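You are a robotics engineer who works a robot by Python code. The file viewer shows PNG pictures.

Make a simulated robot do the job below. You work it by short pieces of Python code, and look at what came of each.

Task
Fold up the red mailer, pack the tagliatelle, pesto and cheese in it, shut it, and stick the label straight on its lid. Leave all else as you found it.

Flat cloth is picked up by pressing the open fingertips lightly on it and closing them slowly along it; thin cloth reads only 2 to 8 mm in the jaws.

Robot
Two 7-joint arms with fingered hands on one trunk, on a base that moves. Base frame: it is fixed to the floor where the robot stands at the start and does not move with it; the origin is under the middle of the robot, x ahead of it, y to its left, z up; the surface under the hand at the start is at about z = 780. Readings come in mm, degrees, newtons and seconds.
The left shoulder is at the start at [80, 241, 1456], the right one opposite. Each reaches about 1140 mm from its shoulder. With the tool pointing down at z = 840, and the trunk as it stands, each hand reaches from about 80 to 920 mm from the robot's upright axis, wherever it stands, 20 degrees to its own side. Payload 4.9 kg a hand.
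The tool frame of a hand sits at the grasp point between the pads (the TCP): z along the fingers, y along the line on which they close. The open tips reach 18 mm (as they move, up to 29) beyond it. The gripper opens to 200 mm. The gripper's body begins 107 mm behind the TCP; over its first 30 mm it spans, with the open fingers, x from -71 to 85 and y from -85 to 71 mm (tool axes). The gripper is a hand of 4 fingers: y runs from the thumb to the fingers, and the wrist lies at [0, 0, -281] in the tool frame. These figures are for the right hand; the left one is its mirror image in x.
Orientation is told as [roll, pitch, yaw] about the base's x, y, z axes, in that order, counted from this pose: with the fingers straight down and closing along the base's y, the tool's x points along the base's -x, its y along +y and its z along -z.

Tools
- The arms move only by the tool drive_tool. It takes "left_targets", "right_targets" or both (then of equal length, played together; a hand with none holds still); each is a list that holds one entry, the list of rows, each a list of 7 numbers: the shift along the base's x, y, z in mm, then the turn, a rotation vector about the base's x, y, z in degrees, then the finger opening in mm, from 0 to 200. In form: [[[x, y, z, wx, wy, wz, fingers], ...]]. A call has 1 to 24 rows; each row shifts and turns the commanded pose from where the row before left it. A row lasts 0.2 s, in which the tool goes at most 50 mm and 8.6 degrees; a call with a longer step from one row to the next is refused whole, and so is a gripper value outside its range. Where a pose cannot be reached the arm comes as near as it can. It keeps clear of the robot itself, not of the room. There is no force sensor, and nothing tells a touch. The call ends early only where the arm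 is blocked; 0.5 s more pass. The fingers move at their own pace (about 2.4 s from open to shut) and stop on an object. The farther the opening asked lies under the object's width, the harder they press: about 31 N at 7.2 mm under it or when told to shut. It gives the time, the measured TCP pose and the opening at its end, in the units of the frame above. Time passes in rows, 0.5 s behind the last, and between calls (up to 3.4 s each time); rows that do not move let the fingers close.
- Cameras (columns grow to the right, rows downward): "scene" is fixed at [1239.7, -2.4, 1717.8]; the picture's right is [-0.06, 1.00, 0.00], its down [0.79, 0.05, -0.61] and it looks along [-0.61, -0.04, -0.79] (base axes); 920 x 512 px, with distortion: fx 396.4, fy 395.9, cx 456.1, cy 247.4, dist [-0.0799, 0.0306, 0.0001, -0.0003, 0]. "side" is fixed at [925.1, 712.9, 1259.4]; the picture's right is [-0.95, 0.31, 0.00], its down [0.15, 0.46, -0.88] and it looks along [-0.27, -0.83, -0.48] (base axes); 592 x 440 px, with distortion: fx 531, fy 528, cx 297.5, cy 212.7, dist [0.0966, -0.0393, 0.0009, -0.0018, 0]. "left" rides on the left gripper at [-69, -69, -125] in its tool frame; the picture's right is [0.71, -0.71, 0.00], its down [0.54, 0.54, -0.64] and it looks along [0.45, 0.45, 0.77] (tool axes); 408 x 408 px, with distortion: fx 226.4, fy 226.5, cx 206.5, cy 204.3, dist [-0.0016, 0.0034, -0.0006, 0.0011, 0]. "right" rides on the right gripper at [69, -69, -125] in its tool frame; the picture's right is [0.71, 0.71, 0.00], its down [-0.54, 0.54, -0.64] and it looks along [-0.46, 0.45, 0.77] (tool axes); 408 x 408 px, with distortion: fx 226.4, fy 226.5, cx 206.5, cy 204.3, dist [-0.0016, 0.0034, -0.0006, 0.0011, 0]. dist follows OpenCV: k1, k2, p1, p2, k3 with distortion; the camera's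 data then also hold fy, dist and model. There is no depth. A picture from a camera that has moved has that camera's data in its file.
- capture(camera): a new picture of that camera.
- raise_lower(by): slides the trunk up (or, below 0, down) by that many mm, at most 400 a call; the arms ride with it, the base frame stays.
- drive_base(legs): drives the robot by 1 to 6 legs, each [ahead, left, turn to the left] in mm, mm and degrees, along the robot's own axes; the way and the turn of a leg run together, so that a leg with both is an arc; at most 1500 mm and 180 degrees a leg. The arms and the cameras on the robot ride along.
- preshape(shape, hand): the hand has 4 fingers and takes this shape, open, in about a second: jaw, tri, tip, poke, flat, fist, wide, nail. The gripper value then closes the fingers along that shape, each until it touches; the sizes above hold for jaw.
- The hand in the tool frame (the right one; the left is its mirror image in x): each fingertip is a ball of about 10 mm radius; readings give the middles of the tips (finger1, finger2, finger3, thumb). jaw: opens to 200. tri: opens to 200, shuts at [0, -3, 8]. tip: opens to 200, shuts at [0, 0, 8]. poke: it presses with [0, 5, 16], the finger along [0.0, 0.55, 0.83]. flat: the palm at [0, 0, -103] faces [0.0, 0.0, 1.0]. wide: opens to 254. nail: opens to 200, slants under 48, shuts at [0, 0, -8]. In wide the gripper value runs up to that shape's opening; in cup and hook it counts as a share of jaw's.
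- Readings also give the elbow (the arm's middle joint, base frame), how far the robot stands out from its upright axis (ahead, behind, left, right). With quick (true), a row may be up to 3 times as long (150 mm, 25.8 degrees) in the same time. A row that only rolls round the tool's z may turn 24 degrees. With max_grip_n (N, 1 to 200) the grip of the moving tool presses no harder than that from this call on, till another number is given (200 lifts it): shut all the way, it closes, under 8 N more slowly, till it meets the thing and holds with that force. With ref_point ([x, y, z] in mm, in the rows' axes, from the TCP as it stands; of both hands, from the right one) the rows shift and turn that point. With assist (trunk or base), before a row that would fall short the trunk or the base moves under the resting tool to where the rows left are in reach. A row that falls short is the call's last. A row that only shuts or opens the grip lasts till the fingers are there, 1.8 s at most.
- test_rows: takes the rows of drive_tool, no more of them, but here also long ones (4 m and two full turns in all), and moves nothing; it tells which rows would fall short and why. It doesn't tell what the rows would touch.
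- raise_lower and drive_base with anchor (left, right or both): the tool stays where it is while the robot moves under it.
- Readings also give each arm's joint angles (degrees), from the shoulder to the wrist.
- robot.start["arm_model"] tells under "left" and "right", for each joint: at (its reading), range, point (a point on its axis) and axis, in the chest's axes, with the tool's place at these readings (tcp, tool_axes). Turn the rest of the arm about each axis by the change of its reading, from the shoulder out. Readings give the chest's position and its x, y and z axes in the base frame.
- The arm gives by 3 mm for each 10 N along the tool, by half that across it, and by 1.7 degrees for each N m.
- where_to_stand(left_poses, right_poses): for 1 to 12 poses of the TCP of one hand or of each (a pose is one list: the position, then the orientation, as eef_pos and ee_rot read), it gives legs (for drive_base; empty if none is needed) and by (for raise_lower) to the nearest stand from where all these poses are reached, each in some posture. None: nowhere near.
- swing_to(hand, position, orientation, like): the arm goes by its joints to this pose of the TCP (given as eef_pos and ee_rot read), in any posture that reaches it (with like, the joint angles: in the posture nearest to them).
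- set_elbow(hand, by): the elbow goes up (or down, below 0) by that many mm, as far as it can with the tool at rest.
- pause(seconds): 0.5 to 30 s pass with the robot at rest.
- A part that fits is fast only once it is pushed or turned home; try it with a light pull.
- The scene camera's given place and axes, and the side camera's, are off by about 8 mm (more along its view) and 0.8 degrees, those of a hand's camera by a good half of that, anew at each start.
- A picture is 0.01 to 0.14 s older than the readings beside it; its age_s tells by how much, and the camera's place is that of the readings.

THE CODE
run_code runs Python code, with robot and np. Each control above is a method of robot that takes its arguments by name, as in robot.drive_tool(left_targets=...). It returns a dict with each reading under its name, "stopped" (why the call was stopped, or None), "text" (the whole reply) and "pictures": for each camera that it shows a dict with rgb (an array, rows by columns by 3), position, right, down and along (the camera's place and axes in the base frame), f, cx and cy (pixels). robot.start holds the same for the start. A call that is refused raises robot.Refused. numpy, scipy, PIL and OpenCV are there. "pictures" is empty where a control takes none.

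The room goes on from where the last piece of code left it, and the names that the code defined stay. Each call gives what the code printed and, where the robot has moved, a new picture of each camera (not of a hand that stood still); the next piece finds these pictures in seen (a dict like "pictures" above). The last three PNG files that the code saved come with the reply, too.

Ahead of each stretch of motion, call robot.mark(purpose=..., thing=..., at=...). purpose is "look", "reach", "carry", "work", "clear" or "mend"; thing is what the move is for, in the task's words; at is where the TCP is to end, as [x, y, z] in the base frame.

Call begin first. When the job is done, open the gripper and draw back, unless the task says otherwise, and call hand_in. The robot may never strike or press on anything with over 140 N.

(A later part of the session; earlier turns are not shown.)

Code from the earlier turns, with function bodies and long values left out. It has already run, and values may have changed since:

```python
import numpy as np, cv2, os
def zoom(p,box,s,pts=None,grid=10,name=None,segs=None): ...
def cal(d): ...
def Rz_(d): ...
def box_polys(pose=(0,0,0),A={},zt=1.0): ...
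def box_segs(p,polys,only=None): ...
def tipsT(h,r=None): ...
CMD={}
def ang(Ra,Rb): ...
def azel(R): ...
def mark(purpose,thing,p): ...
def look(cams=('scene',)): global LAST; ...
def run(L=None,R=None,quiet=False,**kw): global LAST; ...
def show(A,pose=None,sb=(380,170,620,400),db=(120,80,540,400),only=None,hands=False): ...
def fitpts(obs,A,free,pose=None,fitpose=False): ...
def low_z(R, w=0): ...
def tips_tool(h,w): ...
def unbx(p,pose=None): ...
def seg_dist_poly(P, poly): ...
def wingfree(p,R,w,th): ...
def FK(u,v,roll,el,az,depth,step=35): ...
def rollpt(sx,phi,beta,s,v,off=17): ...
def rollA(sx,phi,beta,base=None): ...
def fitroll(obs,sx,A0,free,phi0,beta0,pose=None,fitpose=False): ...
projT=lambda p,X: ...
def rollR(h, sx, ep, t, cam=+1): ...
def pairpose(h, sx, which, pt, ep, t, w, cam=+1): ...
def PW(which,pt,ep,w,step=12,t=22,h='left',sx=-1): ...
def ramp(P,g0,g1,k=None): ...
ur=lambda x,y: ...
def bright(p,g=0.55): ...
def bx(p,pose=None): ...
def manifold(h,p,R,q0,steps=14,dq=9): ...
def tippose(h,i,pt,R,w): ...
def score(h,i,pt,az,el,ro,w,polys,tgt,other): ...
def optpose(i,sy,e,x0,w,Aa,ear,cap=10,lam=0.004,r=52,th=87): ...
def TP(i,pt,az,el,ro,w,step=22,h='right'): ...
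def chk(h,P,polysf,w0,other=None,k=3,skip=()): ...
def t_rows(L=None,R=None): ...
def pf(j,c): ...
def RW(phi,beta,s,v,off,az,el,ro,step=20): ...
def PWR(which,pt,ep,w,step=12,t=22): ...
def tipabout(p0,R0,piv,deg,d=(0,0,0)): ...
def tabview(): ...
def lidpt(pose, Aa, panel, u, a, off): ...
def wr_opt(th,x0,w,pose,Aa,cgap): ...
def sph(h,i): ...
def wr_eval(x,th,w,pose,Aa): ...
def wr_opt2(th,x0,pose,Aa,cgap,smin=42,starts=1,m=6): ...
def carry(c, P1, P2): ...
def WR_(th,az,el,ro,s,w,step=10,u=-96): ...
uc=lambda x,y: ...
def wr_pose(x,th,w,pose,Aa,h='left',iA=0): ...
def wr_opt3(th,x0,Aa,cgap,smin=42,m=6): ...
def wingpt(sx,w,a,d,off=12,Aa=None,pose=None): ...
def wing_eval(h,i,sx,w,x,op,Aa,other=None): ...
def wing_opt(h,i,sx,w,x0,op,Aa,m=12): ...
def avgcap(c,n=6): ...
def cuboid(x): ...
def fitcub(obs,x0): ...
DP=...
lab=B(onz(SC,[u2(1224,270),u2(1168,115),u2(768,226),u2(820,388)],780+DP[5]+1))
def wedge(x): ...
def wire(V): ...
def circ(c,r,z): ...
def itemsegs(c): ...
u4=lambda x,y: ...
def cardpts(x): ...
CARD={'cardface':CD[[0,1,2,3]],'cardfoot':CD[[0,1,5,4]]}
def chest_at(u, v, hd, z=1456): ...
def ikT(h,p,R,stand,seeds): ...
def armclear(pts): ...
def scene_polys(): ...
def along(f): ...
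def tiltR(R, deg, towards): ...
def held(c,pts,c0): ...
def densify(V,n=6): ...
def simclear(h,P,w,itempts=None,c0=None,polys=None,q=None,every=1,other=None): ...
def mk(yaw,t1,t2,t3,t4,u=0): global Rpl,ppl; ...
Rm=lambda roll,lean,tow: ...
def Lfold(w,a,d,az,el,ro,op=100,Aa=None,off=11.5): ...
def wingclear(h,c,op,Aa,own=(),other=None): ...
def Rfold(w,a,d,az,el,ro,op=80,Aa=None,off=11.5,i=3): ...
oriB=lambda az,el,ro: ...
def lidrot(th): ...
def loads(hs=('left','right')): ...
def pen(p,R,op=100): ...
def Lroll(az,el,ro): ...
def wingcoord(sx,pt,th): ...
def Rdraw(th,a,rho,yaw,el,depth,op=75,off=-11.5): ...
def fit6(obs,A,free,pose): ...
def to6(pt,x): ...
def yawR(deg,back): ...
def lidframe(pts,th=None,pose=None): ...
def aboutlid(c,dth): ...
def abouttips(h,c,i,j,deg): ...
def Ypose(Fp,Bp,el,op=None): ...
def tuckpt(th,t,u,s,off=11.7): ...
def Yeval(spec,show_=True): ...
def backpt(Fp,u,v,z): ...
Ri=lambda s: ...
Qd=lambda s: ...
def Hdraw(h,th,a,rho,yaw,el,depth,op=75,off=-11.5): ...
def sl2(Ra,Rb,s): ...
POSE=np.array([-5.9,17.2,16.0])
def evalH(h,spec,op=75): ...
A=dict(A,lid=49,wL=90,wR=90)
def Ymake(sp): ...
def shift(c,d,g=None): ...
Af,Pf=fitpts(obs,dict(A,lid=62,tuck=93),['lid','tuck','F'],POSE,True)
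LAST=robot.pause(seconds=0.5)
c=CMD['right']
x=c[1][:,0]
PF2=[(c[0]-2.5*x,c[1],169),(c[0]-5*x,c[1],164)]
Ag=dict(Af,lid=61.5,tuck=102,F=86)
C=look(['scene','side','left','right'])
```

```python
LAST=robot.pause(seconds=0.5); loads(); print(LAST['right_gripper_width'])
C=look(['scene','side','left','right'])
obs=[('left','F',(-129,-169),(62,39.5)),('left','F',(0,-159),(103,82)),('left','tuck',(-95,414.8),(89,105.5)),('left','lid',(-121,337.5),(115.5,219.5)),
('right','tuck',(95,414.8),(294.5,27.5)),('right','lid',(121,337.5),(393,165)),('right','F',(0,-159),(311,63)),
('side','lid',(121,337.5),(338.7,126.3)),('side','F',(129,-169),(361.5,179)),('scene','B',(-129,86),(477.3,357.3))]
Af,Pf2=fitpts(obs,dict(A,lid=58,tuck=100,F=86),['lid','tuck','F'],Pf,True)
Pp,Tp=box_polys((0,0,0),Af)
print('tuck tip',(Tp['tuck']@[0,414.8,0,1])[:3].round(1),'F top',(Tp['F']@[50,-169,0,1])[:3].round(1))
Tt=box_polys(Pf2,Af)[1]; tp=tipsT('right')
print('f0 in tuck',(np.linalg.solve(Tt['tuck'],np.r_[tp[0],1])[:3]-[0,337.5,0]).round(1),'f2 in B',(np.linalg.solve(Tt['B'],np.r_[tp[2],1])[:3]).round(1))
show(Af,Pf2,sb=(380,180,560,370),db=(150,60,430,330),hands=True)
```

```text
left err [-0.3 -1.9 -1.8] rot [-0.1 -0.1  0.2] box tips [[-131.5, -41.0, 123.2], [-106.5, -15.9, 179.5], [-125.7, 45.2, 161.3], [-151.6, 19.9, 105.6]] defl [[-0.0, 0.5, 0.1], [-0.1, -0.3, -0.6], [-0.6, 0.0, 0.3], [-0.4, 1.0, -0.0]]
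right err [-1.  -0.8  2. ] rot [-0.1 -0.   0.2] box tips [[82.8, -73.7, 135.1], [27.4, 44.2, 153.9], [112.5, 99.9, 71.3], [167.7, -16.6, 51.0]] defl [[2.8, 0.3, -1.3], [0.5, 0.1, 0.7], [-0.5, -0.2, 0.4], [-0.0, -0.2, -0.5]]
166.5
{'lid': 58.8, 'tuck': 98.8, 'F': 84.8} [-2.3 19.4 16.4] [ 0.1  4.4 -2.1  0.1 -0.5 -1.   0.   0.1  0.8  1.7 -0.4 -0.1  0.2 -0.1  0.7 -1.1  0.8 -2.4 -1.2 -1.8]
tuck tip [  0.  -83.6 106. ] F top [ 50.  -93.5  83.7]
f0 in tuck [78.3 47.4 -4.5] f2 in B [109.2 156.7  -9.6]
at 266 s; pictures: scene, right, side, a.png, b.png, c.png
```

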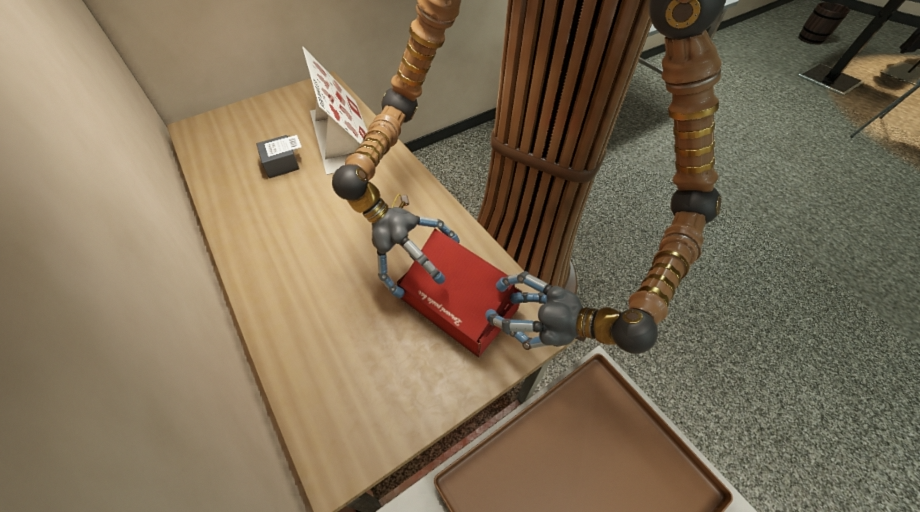

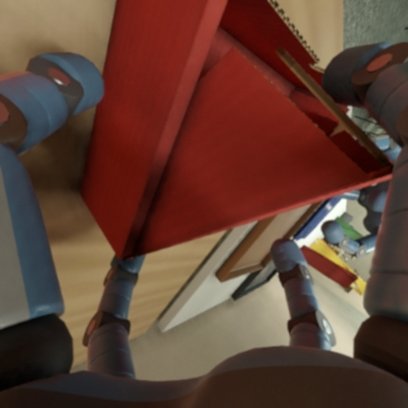

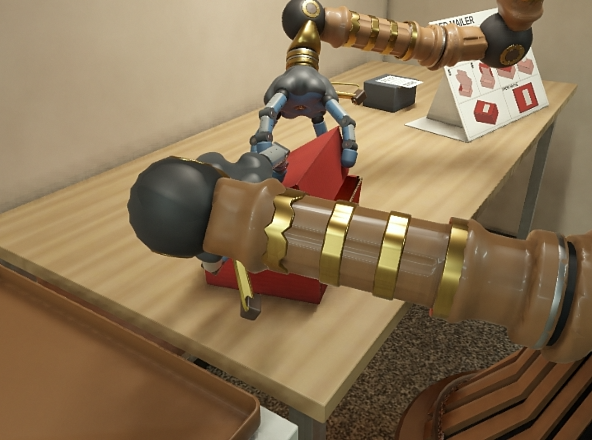

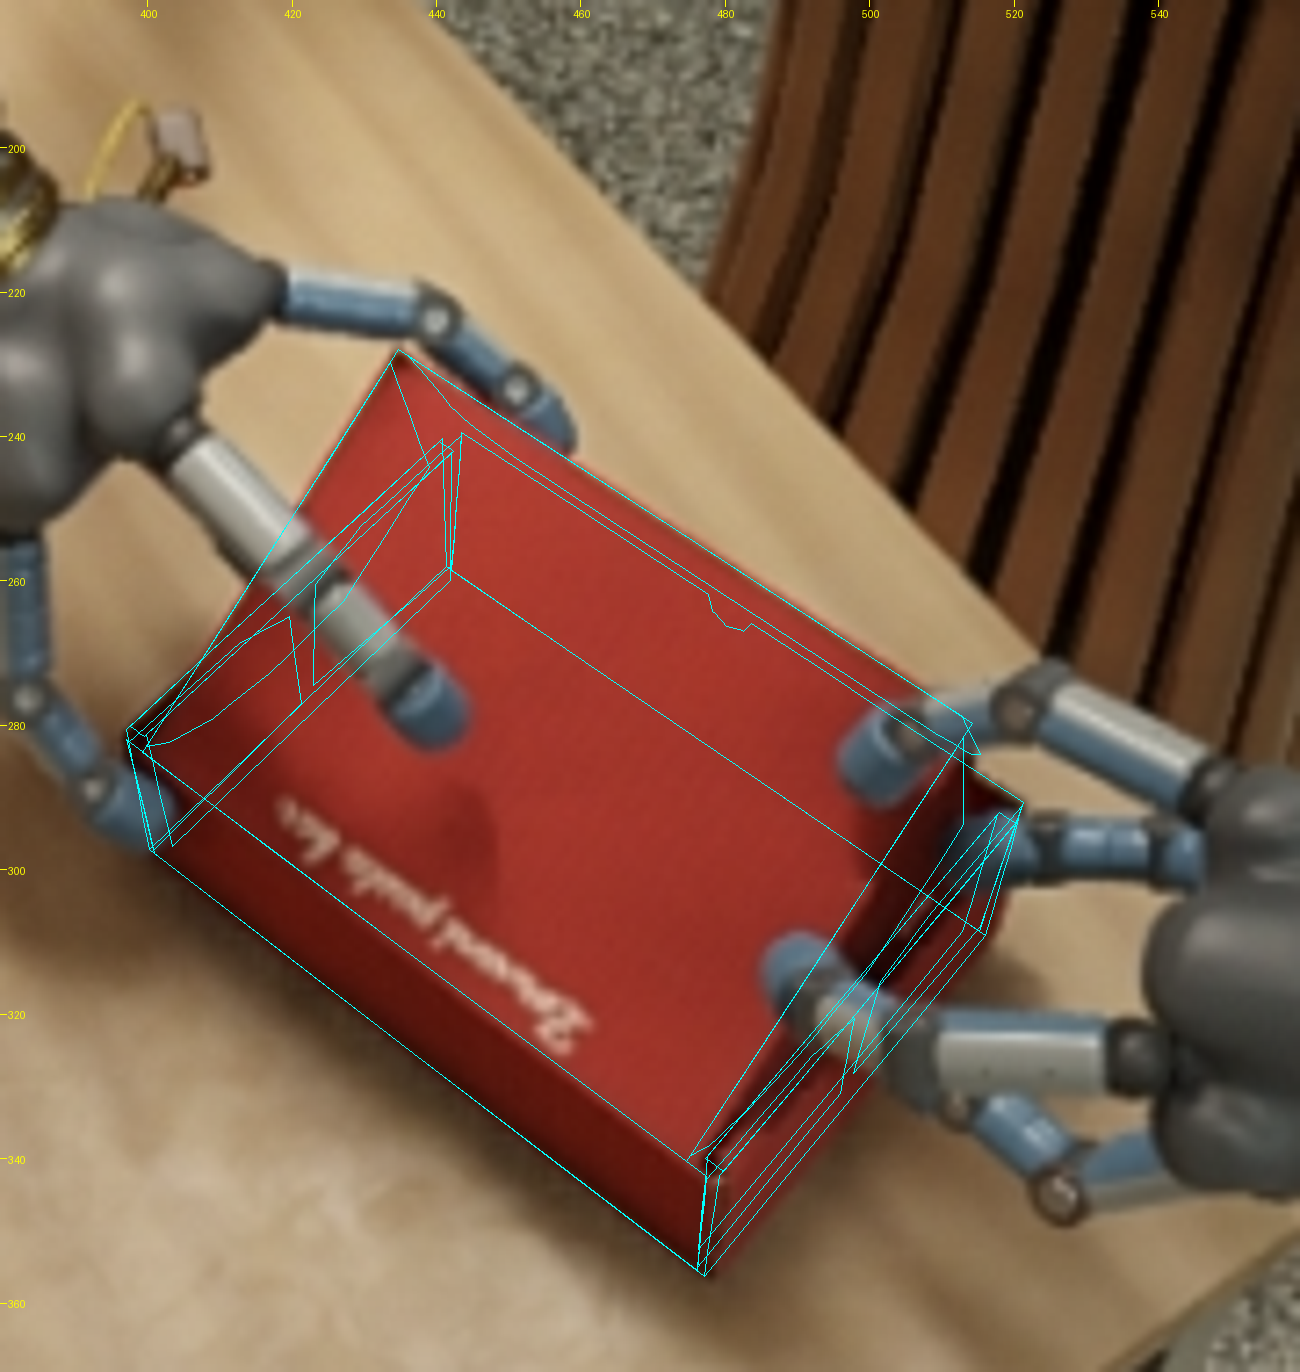

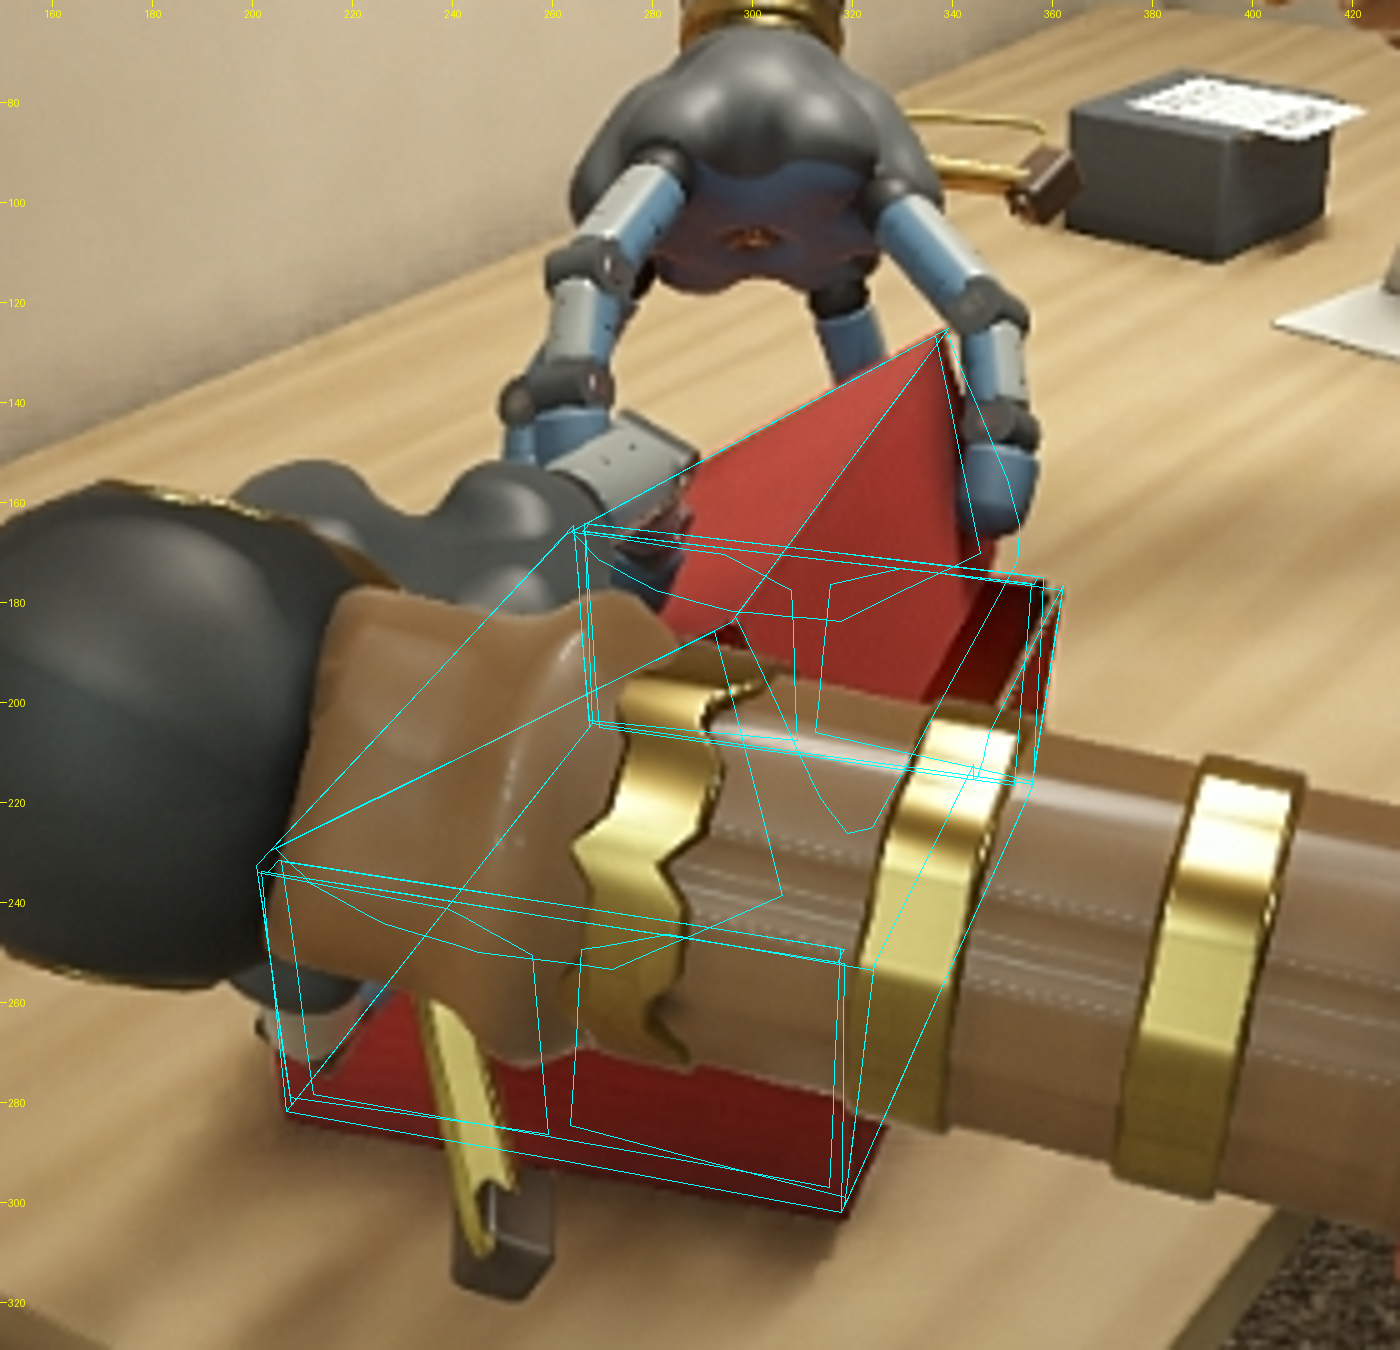

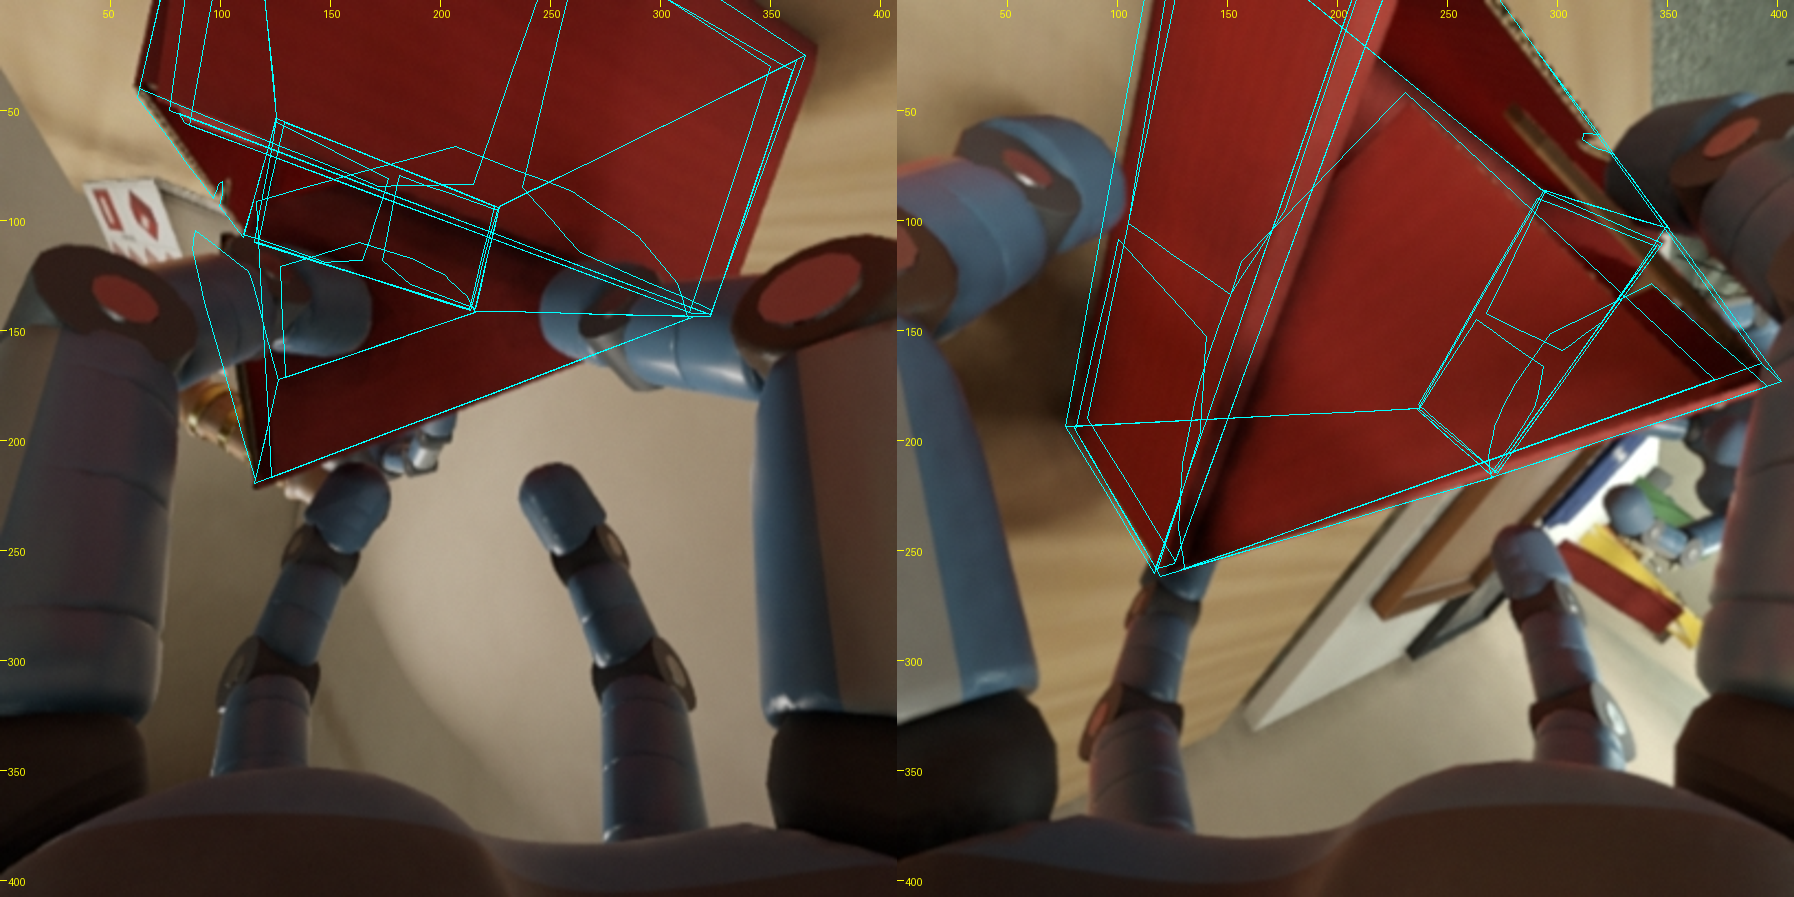

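```python
sp=[(57.5,116.5,47,83,100,70,51),(59,117,46,83,100,70,52.5),(61.5,117,45,83,100,70,55),(64,116,44,83,100,70,58),(66.5,112,42,83,100,69,61),(69,106,39,83,100,69,64),(71,100,36,83,100,68,66)]
spec,Y2=Ymake(sp)
ops=[164,164,164,164,168,172,177]
def keep2(c,w):  # keep finger 2 where it is for opening w
    f2=c[0]+c[1]@tips_tool('right',c[2])[2]; return (tippose('right',2,f2,c[1],w),c[1],w)
PR=[keep2(c,w) for c,w in zip(Y2,ops)]
PR+=[keep2(PR[-1],185),keep2(PR[-1],193)]
print('jump',np.linalg.norm(PR[0][0]-CMD['right'][0]).round(1),ang(PR[0][1],CMD['right'][1]))
print(unbx(tips_tool('right',193)@PR[-1][1].T+PR[-1][0]).round().tolist())
POSEold=POSE.copy(); POSE=np.array([-3.5,18.6,16.3]); U=Rz_(POSE[2])@np.array([1.,0,0]); V=Rz_(POSE[2])@np.array([0,1.,0])
A=dict(A,F=85,tuck=100,lid=58)
cl=CMD['left']; print('left hook in lid',lidframe([tipsT('left')[1],cl[0]+cl[1]@tips_tool('left',75)[1]],55))
Rf=oriB(90,68,0); print(ang(cl[1],Rf),azel(cl[1])+[POSE[2],0,0])
def Lpose(th,f,dep,a=141,off=-11.5,op=75):
    R=sl2(cl[1],Rf,f); return (tippose('left',1,lidpt(POSE,dict(A,lid=th),'lid',-dep,a,off),R,op),R,op)
Ls=[(57.5,.1,107),(60,.2,106),(62.5,.3,105),(65,.4,104),(67.5,.5,103),(70,.6,102),(72,.68,101.5),(73,.74,101),(73.5,.8,100.5)]
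PL=[Lpose(*s) for s in Ls]
for s,c in zip(Ls+[(80,.9,100),(86,1,100),(92,1,100)],PL+[Lpose(80,.9,100),Lpose(86,1,100),Lpose(92,1,100)]):
    print(s,unbx(tips_tool('left',75)@c[1].T+c[0]).round().astype(int).tolist(),wingclear('left',c,75,dict(A,lid=s[0]))[:4])
```

```text
57.5 116.5 w 162 TCP [103.0, 17.0, 106.0] [-104.0, 50.0, 31.0] [[83.0, -69.0, 129.0], [29.0, 46.0, 150.0], [114.0, 100.0, 70.0], [168.0, -15.0, 50.0]] [('lid0', -7), ('tuck0', -6), ('wR0', -1), ('B2', 0), ('lid2', 5)] tucktip [-61.0, 98.0]
59 117 w 162 TCP [103.0, 16.0, 104.0] [-104.0, 52.0, 30.0] [[83.0, -70.0, 126.0], [28.0, 44.0, 147.0], [114.0, 100.0, 70.0], [169.0, -14.0, 49.0]] [('lid0', -7), ('tuck0', -6), ('wR0', -2), ('B2', 0), ('lid2', 5)] tucktip [-60.0, 94.0]
61.5 117 w 161 TCP [103.0, 15.0, 101.0] [-103.0, 54.0, 28.0] [[83.0, -72.0, 120.0], [25.0, 41.0, 141.0], [114.0, 100.0, 70.0], [172.0, -13.0, 49.0]] [('tuck0', -6), ('lid0', -6), ('wR0', -1), ('B2', 0), ('lid2', 4)] tucktip [-61.0, 87.0]
64 116 w 162 TCP [103.0, 14.0, 99.0] [-103.0, 58.0, 27.0] [[83.0, -74.0, 114.0], [22.0, 38.0, 136.0], [114.0, 100.0, 70.0], [175.0, -11.0, 49.0]] [('lid0', -7), ('tuck0', -7), ('B2', 0), ('wR0', 1), ('lid2', 4)] tucktip [-62.0, 81.0]
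66.5 112 w 165 TCP [102.0, 12.0, 96.0] [-104.0, 60.0, 27.0] [[83.0, -78.0, 110.0], [19.0, 34.0, 130.0], [114.0, 100.0, 69.0], [178.0, -12.0, 49.0]] [('tuck0', -5), ('lid0', -5), ('B2', 0), ('lid2', 4), ('wR0', 5)] tucktip [-67.0, 74.0]
69 106 w 169 TCP [102.0, 9.0, 95.0] [-104.0, 64.0, 27.0] [[83.0, -83.0, 107.0], [15.0, 31.0, 126.0], [114.0, 100.0, 69.0], [182.0, -14.0, 50.0]] [('lid0', -3), ('tuck0', -3), ('B2', 0), ('lid2', 3), ('wR2', 6)] tucktip [-75.0, 68.0]
71 100 w 173 TCP [102.0, 7.0, 94.0] [-106.0, 65.0, 28.0] [[83.0, -87.0, 105.0], [11.0, 28.0, 122.0], [114.0, 100.0, 68.0], [186.0, -15.0, 51.0]] [('tuck0', -1), ('lid0', -1), ('B2', 0), ('lid2', 3), ('lid1', 5)] tucktip [-82.0, 63.0]
jump 0.7 1.0438120122640597
[[80.0, -106.0, 109.0], [1.0, 21.0, 128.0], [114.0, 100.0, 68.0], [193.0, -27.0, 49.0]]
left hook in lid [[-109.2  141.   -12.7]
 [-107.8  140.7  -15.1]]
45.07572543982246 [80.7 27.9 27.6]
(57.5, 0.1, 107) [[-136, -48, 120], [-107, -21, 174], [-129, 40, 155], [-159, 13, 101]] [('lid1', 0), ('wL0', 4), ('wL1', 7), ('tuck1', 13)]
(60, 0.2, 106) [[-138, -55, 118], [-106, -25, 169], [-131, 35, 149], [-163, 5, 99]] [('lid1', 0), ('wL0', 6), ('wL1', 7), ('tuck1', 15)]
(62.5, 0.3, 105) [[-140, -61, 117], [-105, -28, 164], [-132, 30, 144], [-167, -3, 97]] [('lid1', 0), ('wL0', 7), ('wL1', 8), ('lid2', 14)]
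(65, 0.4, 104) [[-141, -67, 115], [-104, -31, 159], [-134, 25, 138], [-171, -10, 95]] [('lid1', 0), ('wL1', 9), ('wL0', 9), ('lid2', 11)]
(67.5, 0.5, 103) [[-142, -72, 114], [-103, -35, 153], [-135, 21, 133], [-174, -17, 93]] [('lid1', 0), ('lid2', 10), ('wL2', 10), ('wL1', 10)]
(70, 0.6, 102) [[-143, -77, 112], [-102, -38, 148], [-137, 16, 128], [-177, -23, 92]] [('lid1', 0), ('lid2', 9), ('wL2', 9), ('wL1', 11)]
(72, 0.68, 101.5) [[-143, -81, 111], [-102, -40, 143], [-138, 13, 123], [-180, -29, 91]] [('lid1', 0), ('lid2', 9), ('wL2', 9), ('wL1', 11)]
(73, 0.74, 101) [[-143, -83, 112], [-101, -41, 141], [-139, 11, 121], [-182, -32, 92]] [('lid1', 0), ('lid2', 9), ('wL2', 9), ('wL1', 11)]
(73.5, 0.8, 100.5) [[-144, -85, 113], [-100, -41, 140], [-140, 10, 121], [-183, -34, 94]] [('lid1', 0), ('lid2', 10), ('wL2', 10), ('wL1', 12)]
(80, 0.9, 100) [[-144, -92, 103], [-100, -47, 125], [-142, 2, 106], [-186, -43, 84]] [('lid1', 0), ('wL2', 10), ('lid2', 10), ('L0', 11)]
(86, 1, 100) [[-144, -98, 93], [-100, -50, 111], [-144, -3, 93], [-188, -50, 75]] [('lid1', 0), ('bL2', 3), ('L2', 3), ('F0', 7)]
(92, 1, 100) [[-144, -100, 78], [-100, -52, 96], [-144, -5, 78], [-188, -52, 60]] [('lid1', 0), ('L2', 1), ('bL2', 2), ('F0', 5)]
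at 266 s; pictures: none, as the robot has not moved
```

```python
mark('work','red mailer: lid and tuck flap',PR[-1][0])
run(PL,PR)
C=look(['scene','side','left','right'])
loads()
show(dict(A,lid=74,tuck=90),POSE,sb=(380,180,560,370),db=(150,60,430,330),hands=True)
```

```text
left pos [-132.6  -60.3  120.1] err [ 0.1 -1.4 -3.7] roterr [-0.1  0.1  0.2] azelroll [67.6 60.4  9.1] w 75.1 q [88.7, 35.1, -105.9, 117.3, 60.7, -89.3, -69.6] elbow [-266. -525.  303.]
   tips [[-116.7, -104.6, 109.6], [-88.9, -52.5, 135.5], [-140.4, -13.5, 116.6], [-168.5, -67.6, 90.4]]
right pos [88.5 42.1 96.6] err [-2.5 -0.6  0.7] roterr [-0.  0. -0.] azelroll [-122.    65.3   27.7] w 192.1 q [-101.8, -26.5, 75.3, 115.9, 48.0, -93.5, -28.6] elbow [ 543. -107.  272.]
   tips [[97.2, -64.9, 109.3], [-12.8, 36.5, 128.8], [73.9, 145.4, 68.7], [183.7, 44.3, 50.1]]
t 268.6 stopped None chest z 1455.5 {"left joints allow a turn about the tool's z of": [110.0, -260.0], "right joints allow a turn about the tool's z of": [220.0, -150.0]}
left err [ 0.1 -1.4 -3.7] rot [-0.1  0.1  0.2] box tips [[-143.2, -86.5, 109.6], [-102.0, -44.3, 135.5], [-140.4, 7.6, 116.6], [-182.6, -36.4, 90.4]] defl [[-0.0, 0.5, 0.1], [-2.1, -1.3, 0.0], [-0.6, 0.0, 0.3], [-0.4, 1.0, 0.0]]
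right err [-2.5 -0.6  0.7] rot [-0.  0. -0.] box tips [[73.2, -108.4, 109.3], [-3.9, 19.8, 128.8], [109.8, 100.0, 68.7], [186.9, -27.8, 50.1]] defl [[1.2, 0.2, 1.1], [0.3, -0.3, -0.1], [-1.2, -0.2, -0.4], [-0.5, 0.8, 0.0]]
at 269 s; pictures: scene, right, left, side, a.png, b.png, c.png
```

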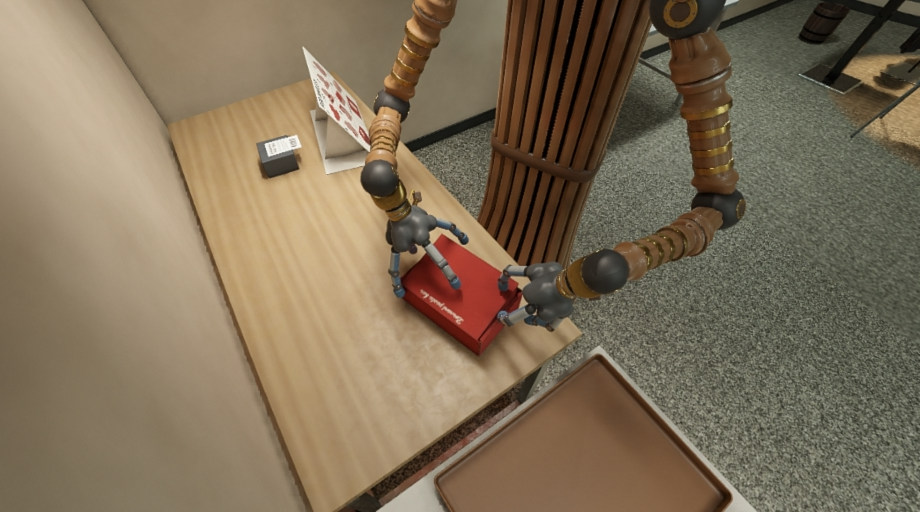

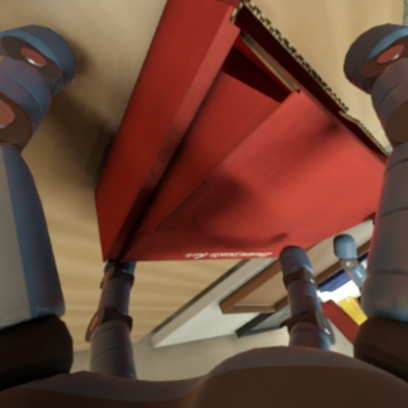

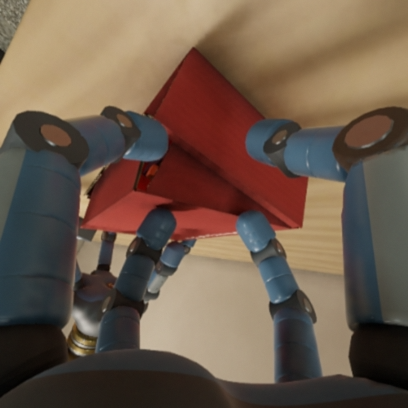

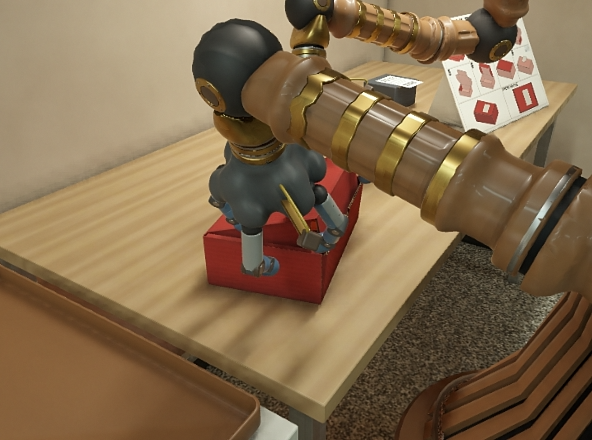

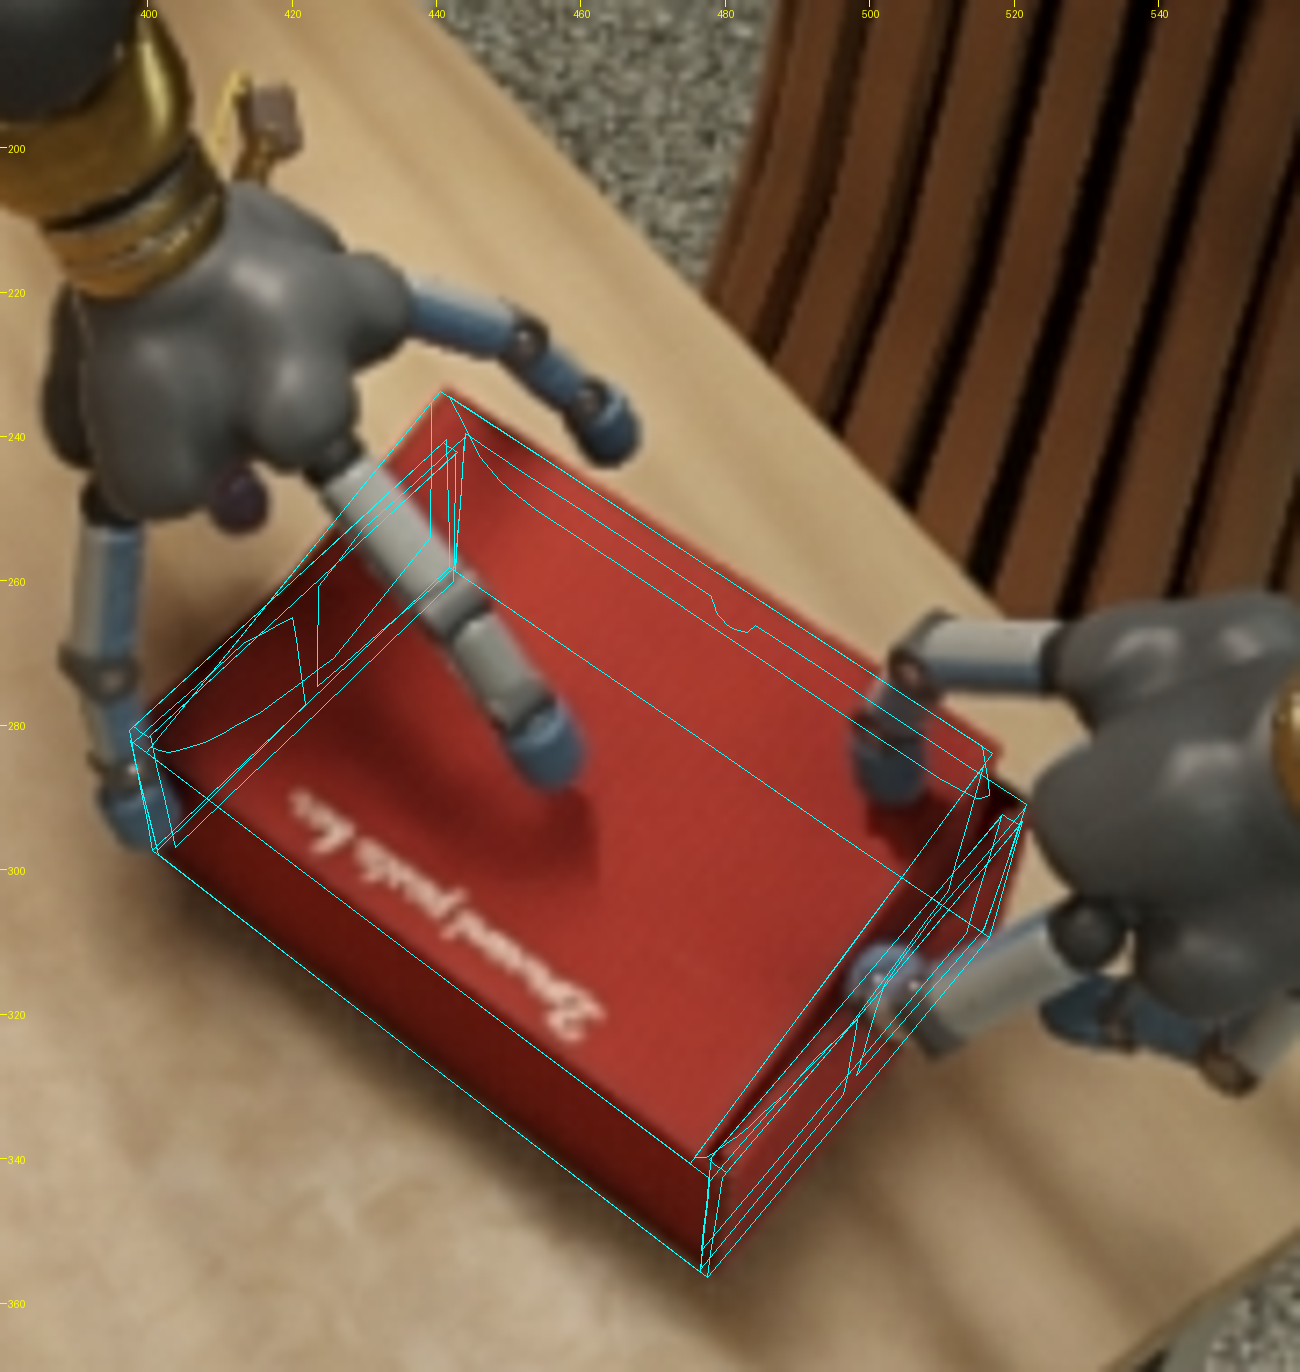

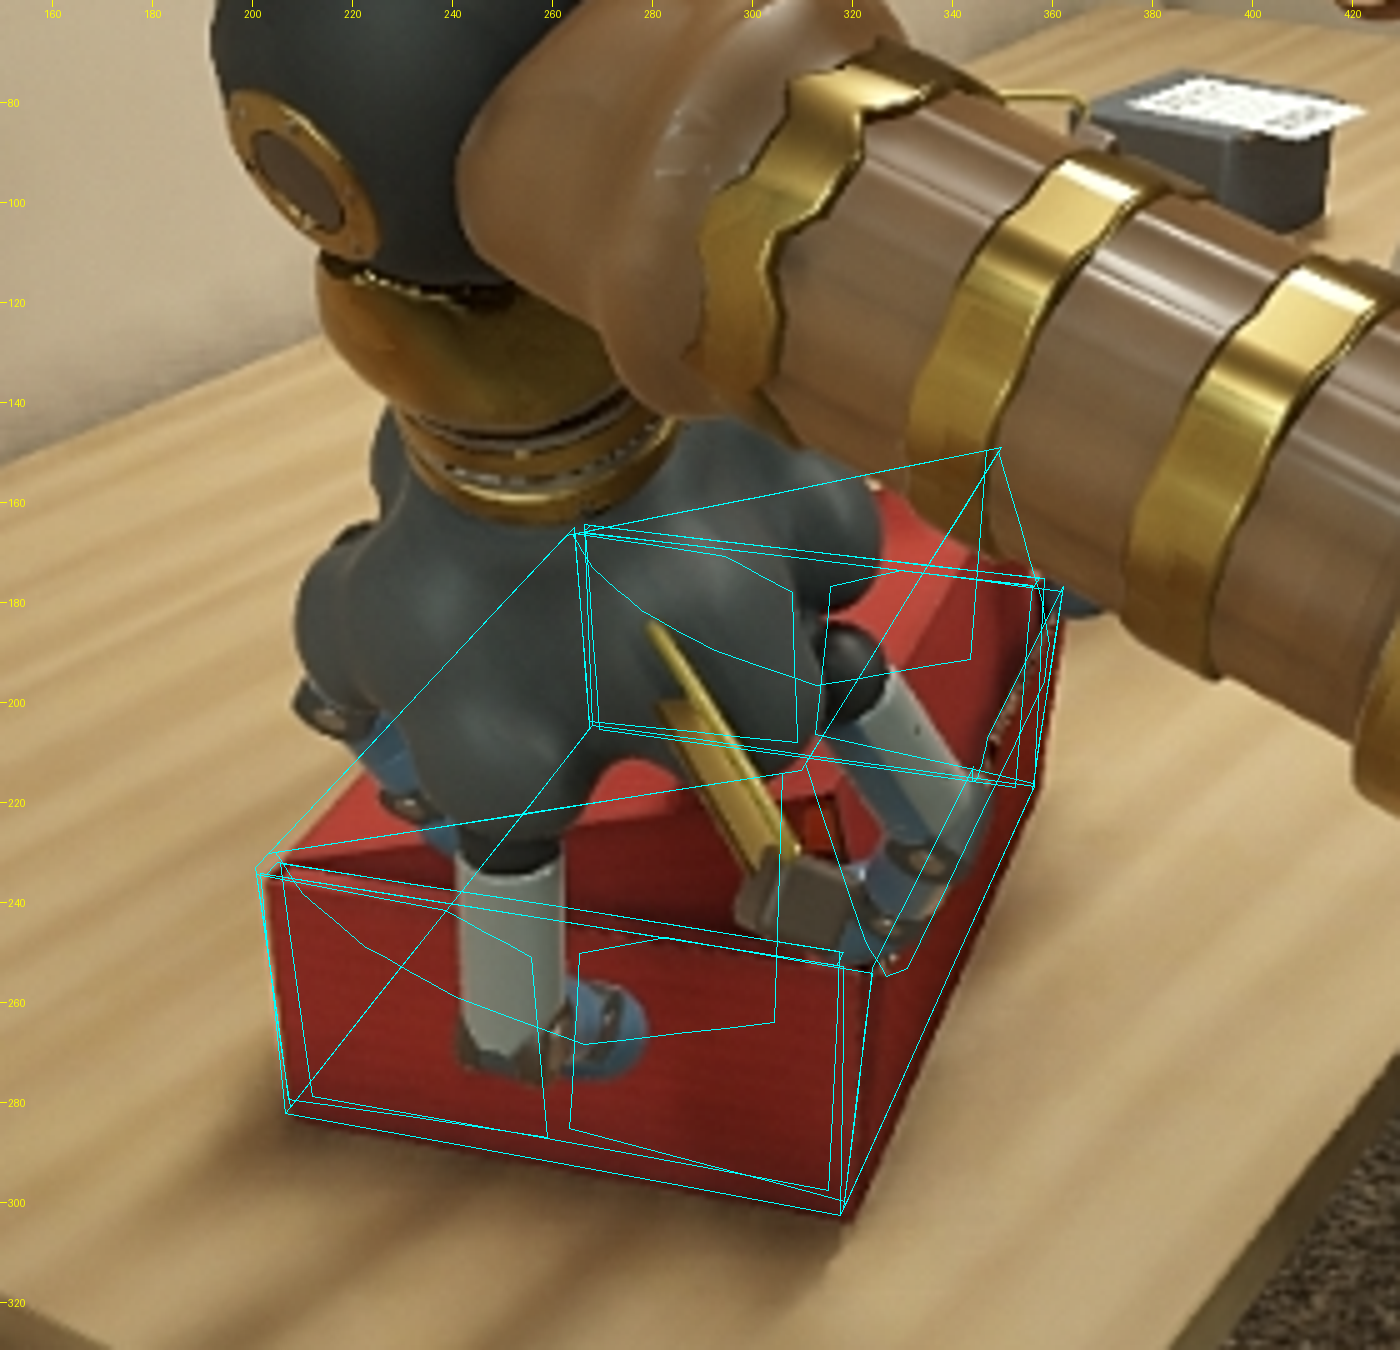

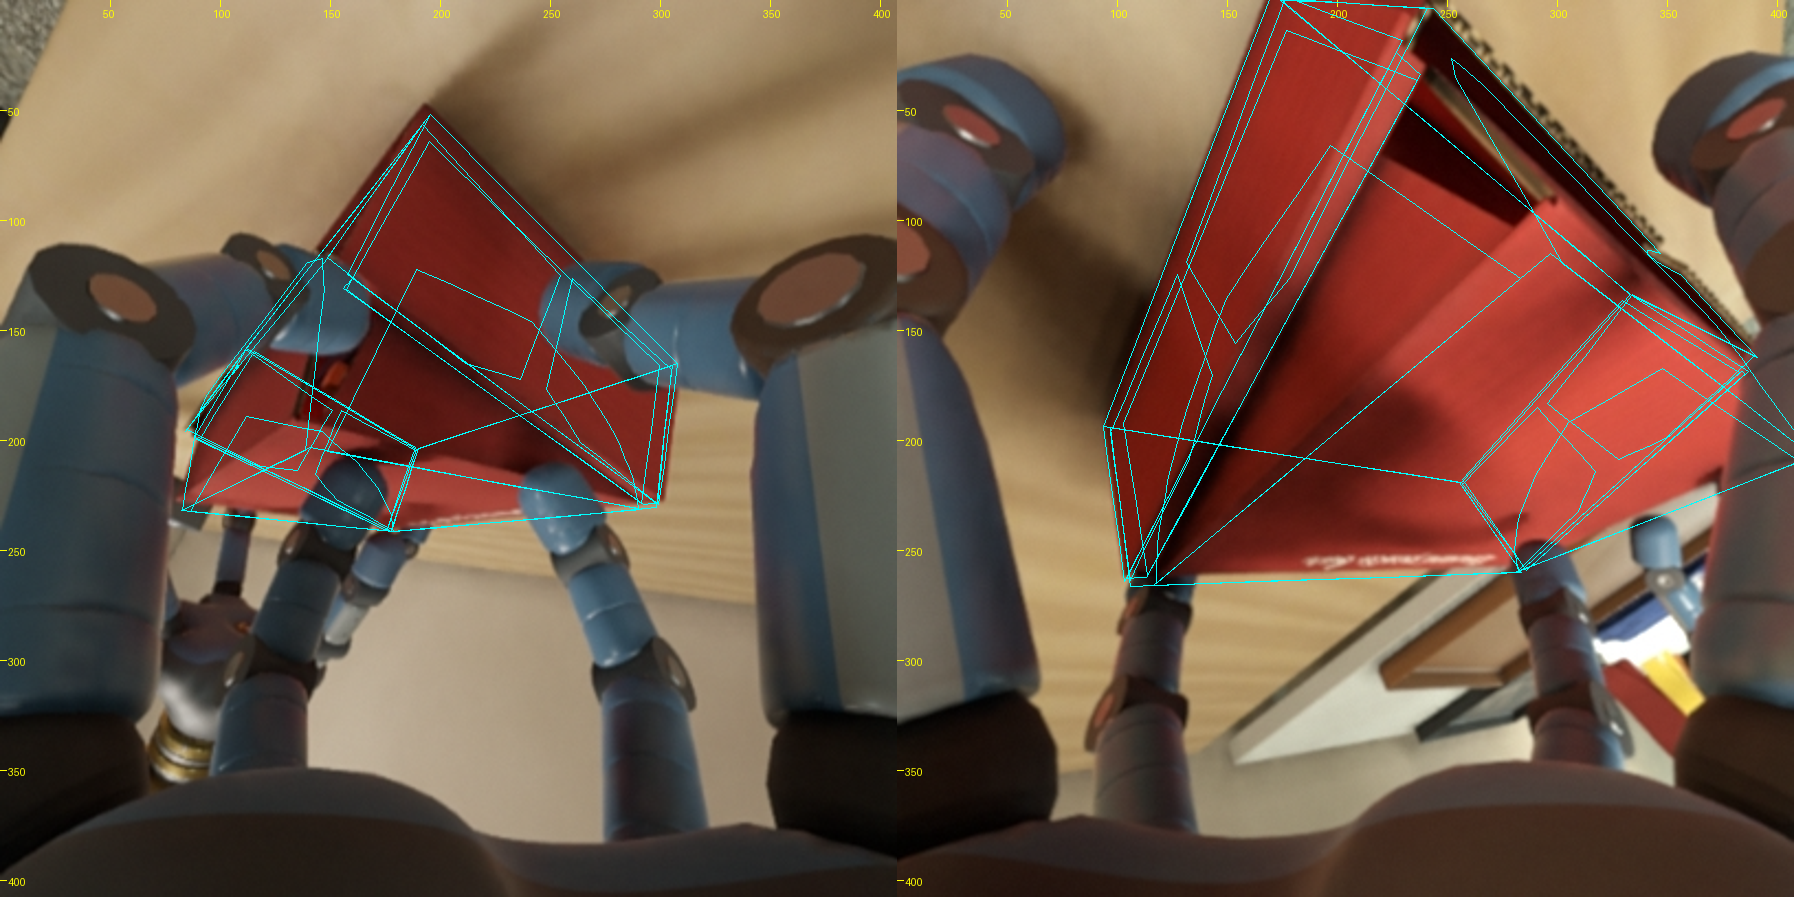

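```python
S00=cal(dict(robot.start['pictures']))
a=zoom(S00['side'],(400,0,560,150),8,name='a.png',grid=20)
b=zoom(C['scene'],(245,120,315,190),16,name='b.png',grid=10)
c=zoom(S00['side'],(355,65,430,120),16,name='c.png',grid=10)
print(lab, DP); print([k for k in CARD] if isinstance(CARD,dict) else type(CARD))
```

```text
[[775.57 145.61  69.23]
 [856.18 133.45  69.23]
 [872.64 250.8   69.23]
 [790.68 260.82  69.23]] [826.48 227.3   -7.33 108.52 120.78  68.23]
['cardface', 'cardfoot', 'strut1', 'strut2']
at 269 s; pictures: a.png, b.png, c.png
```

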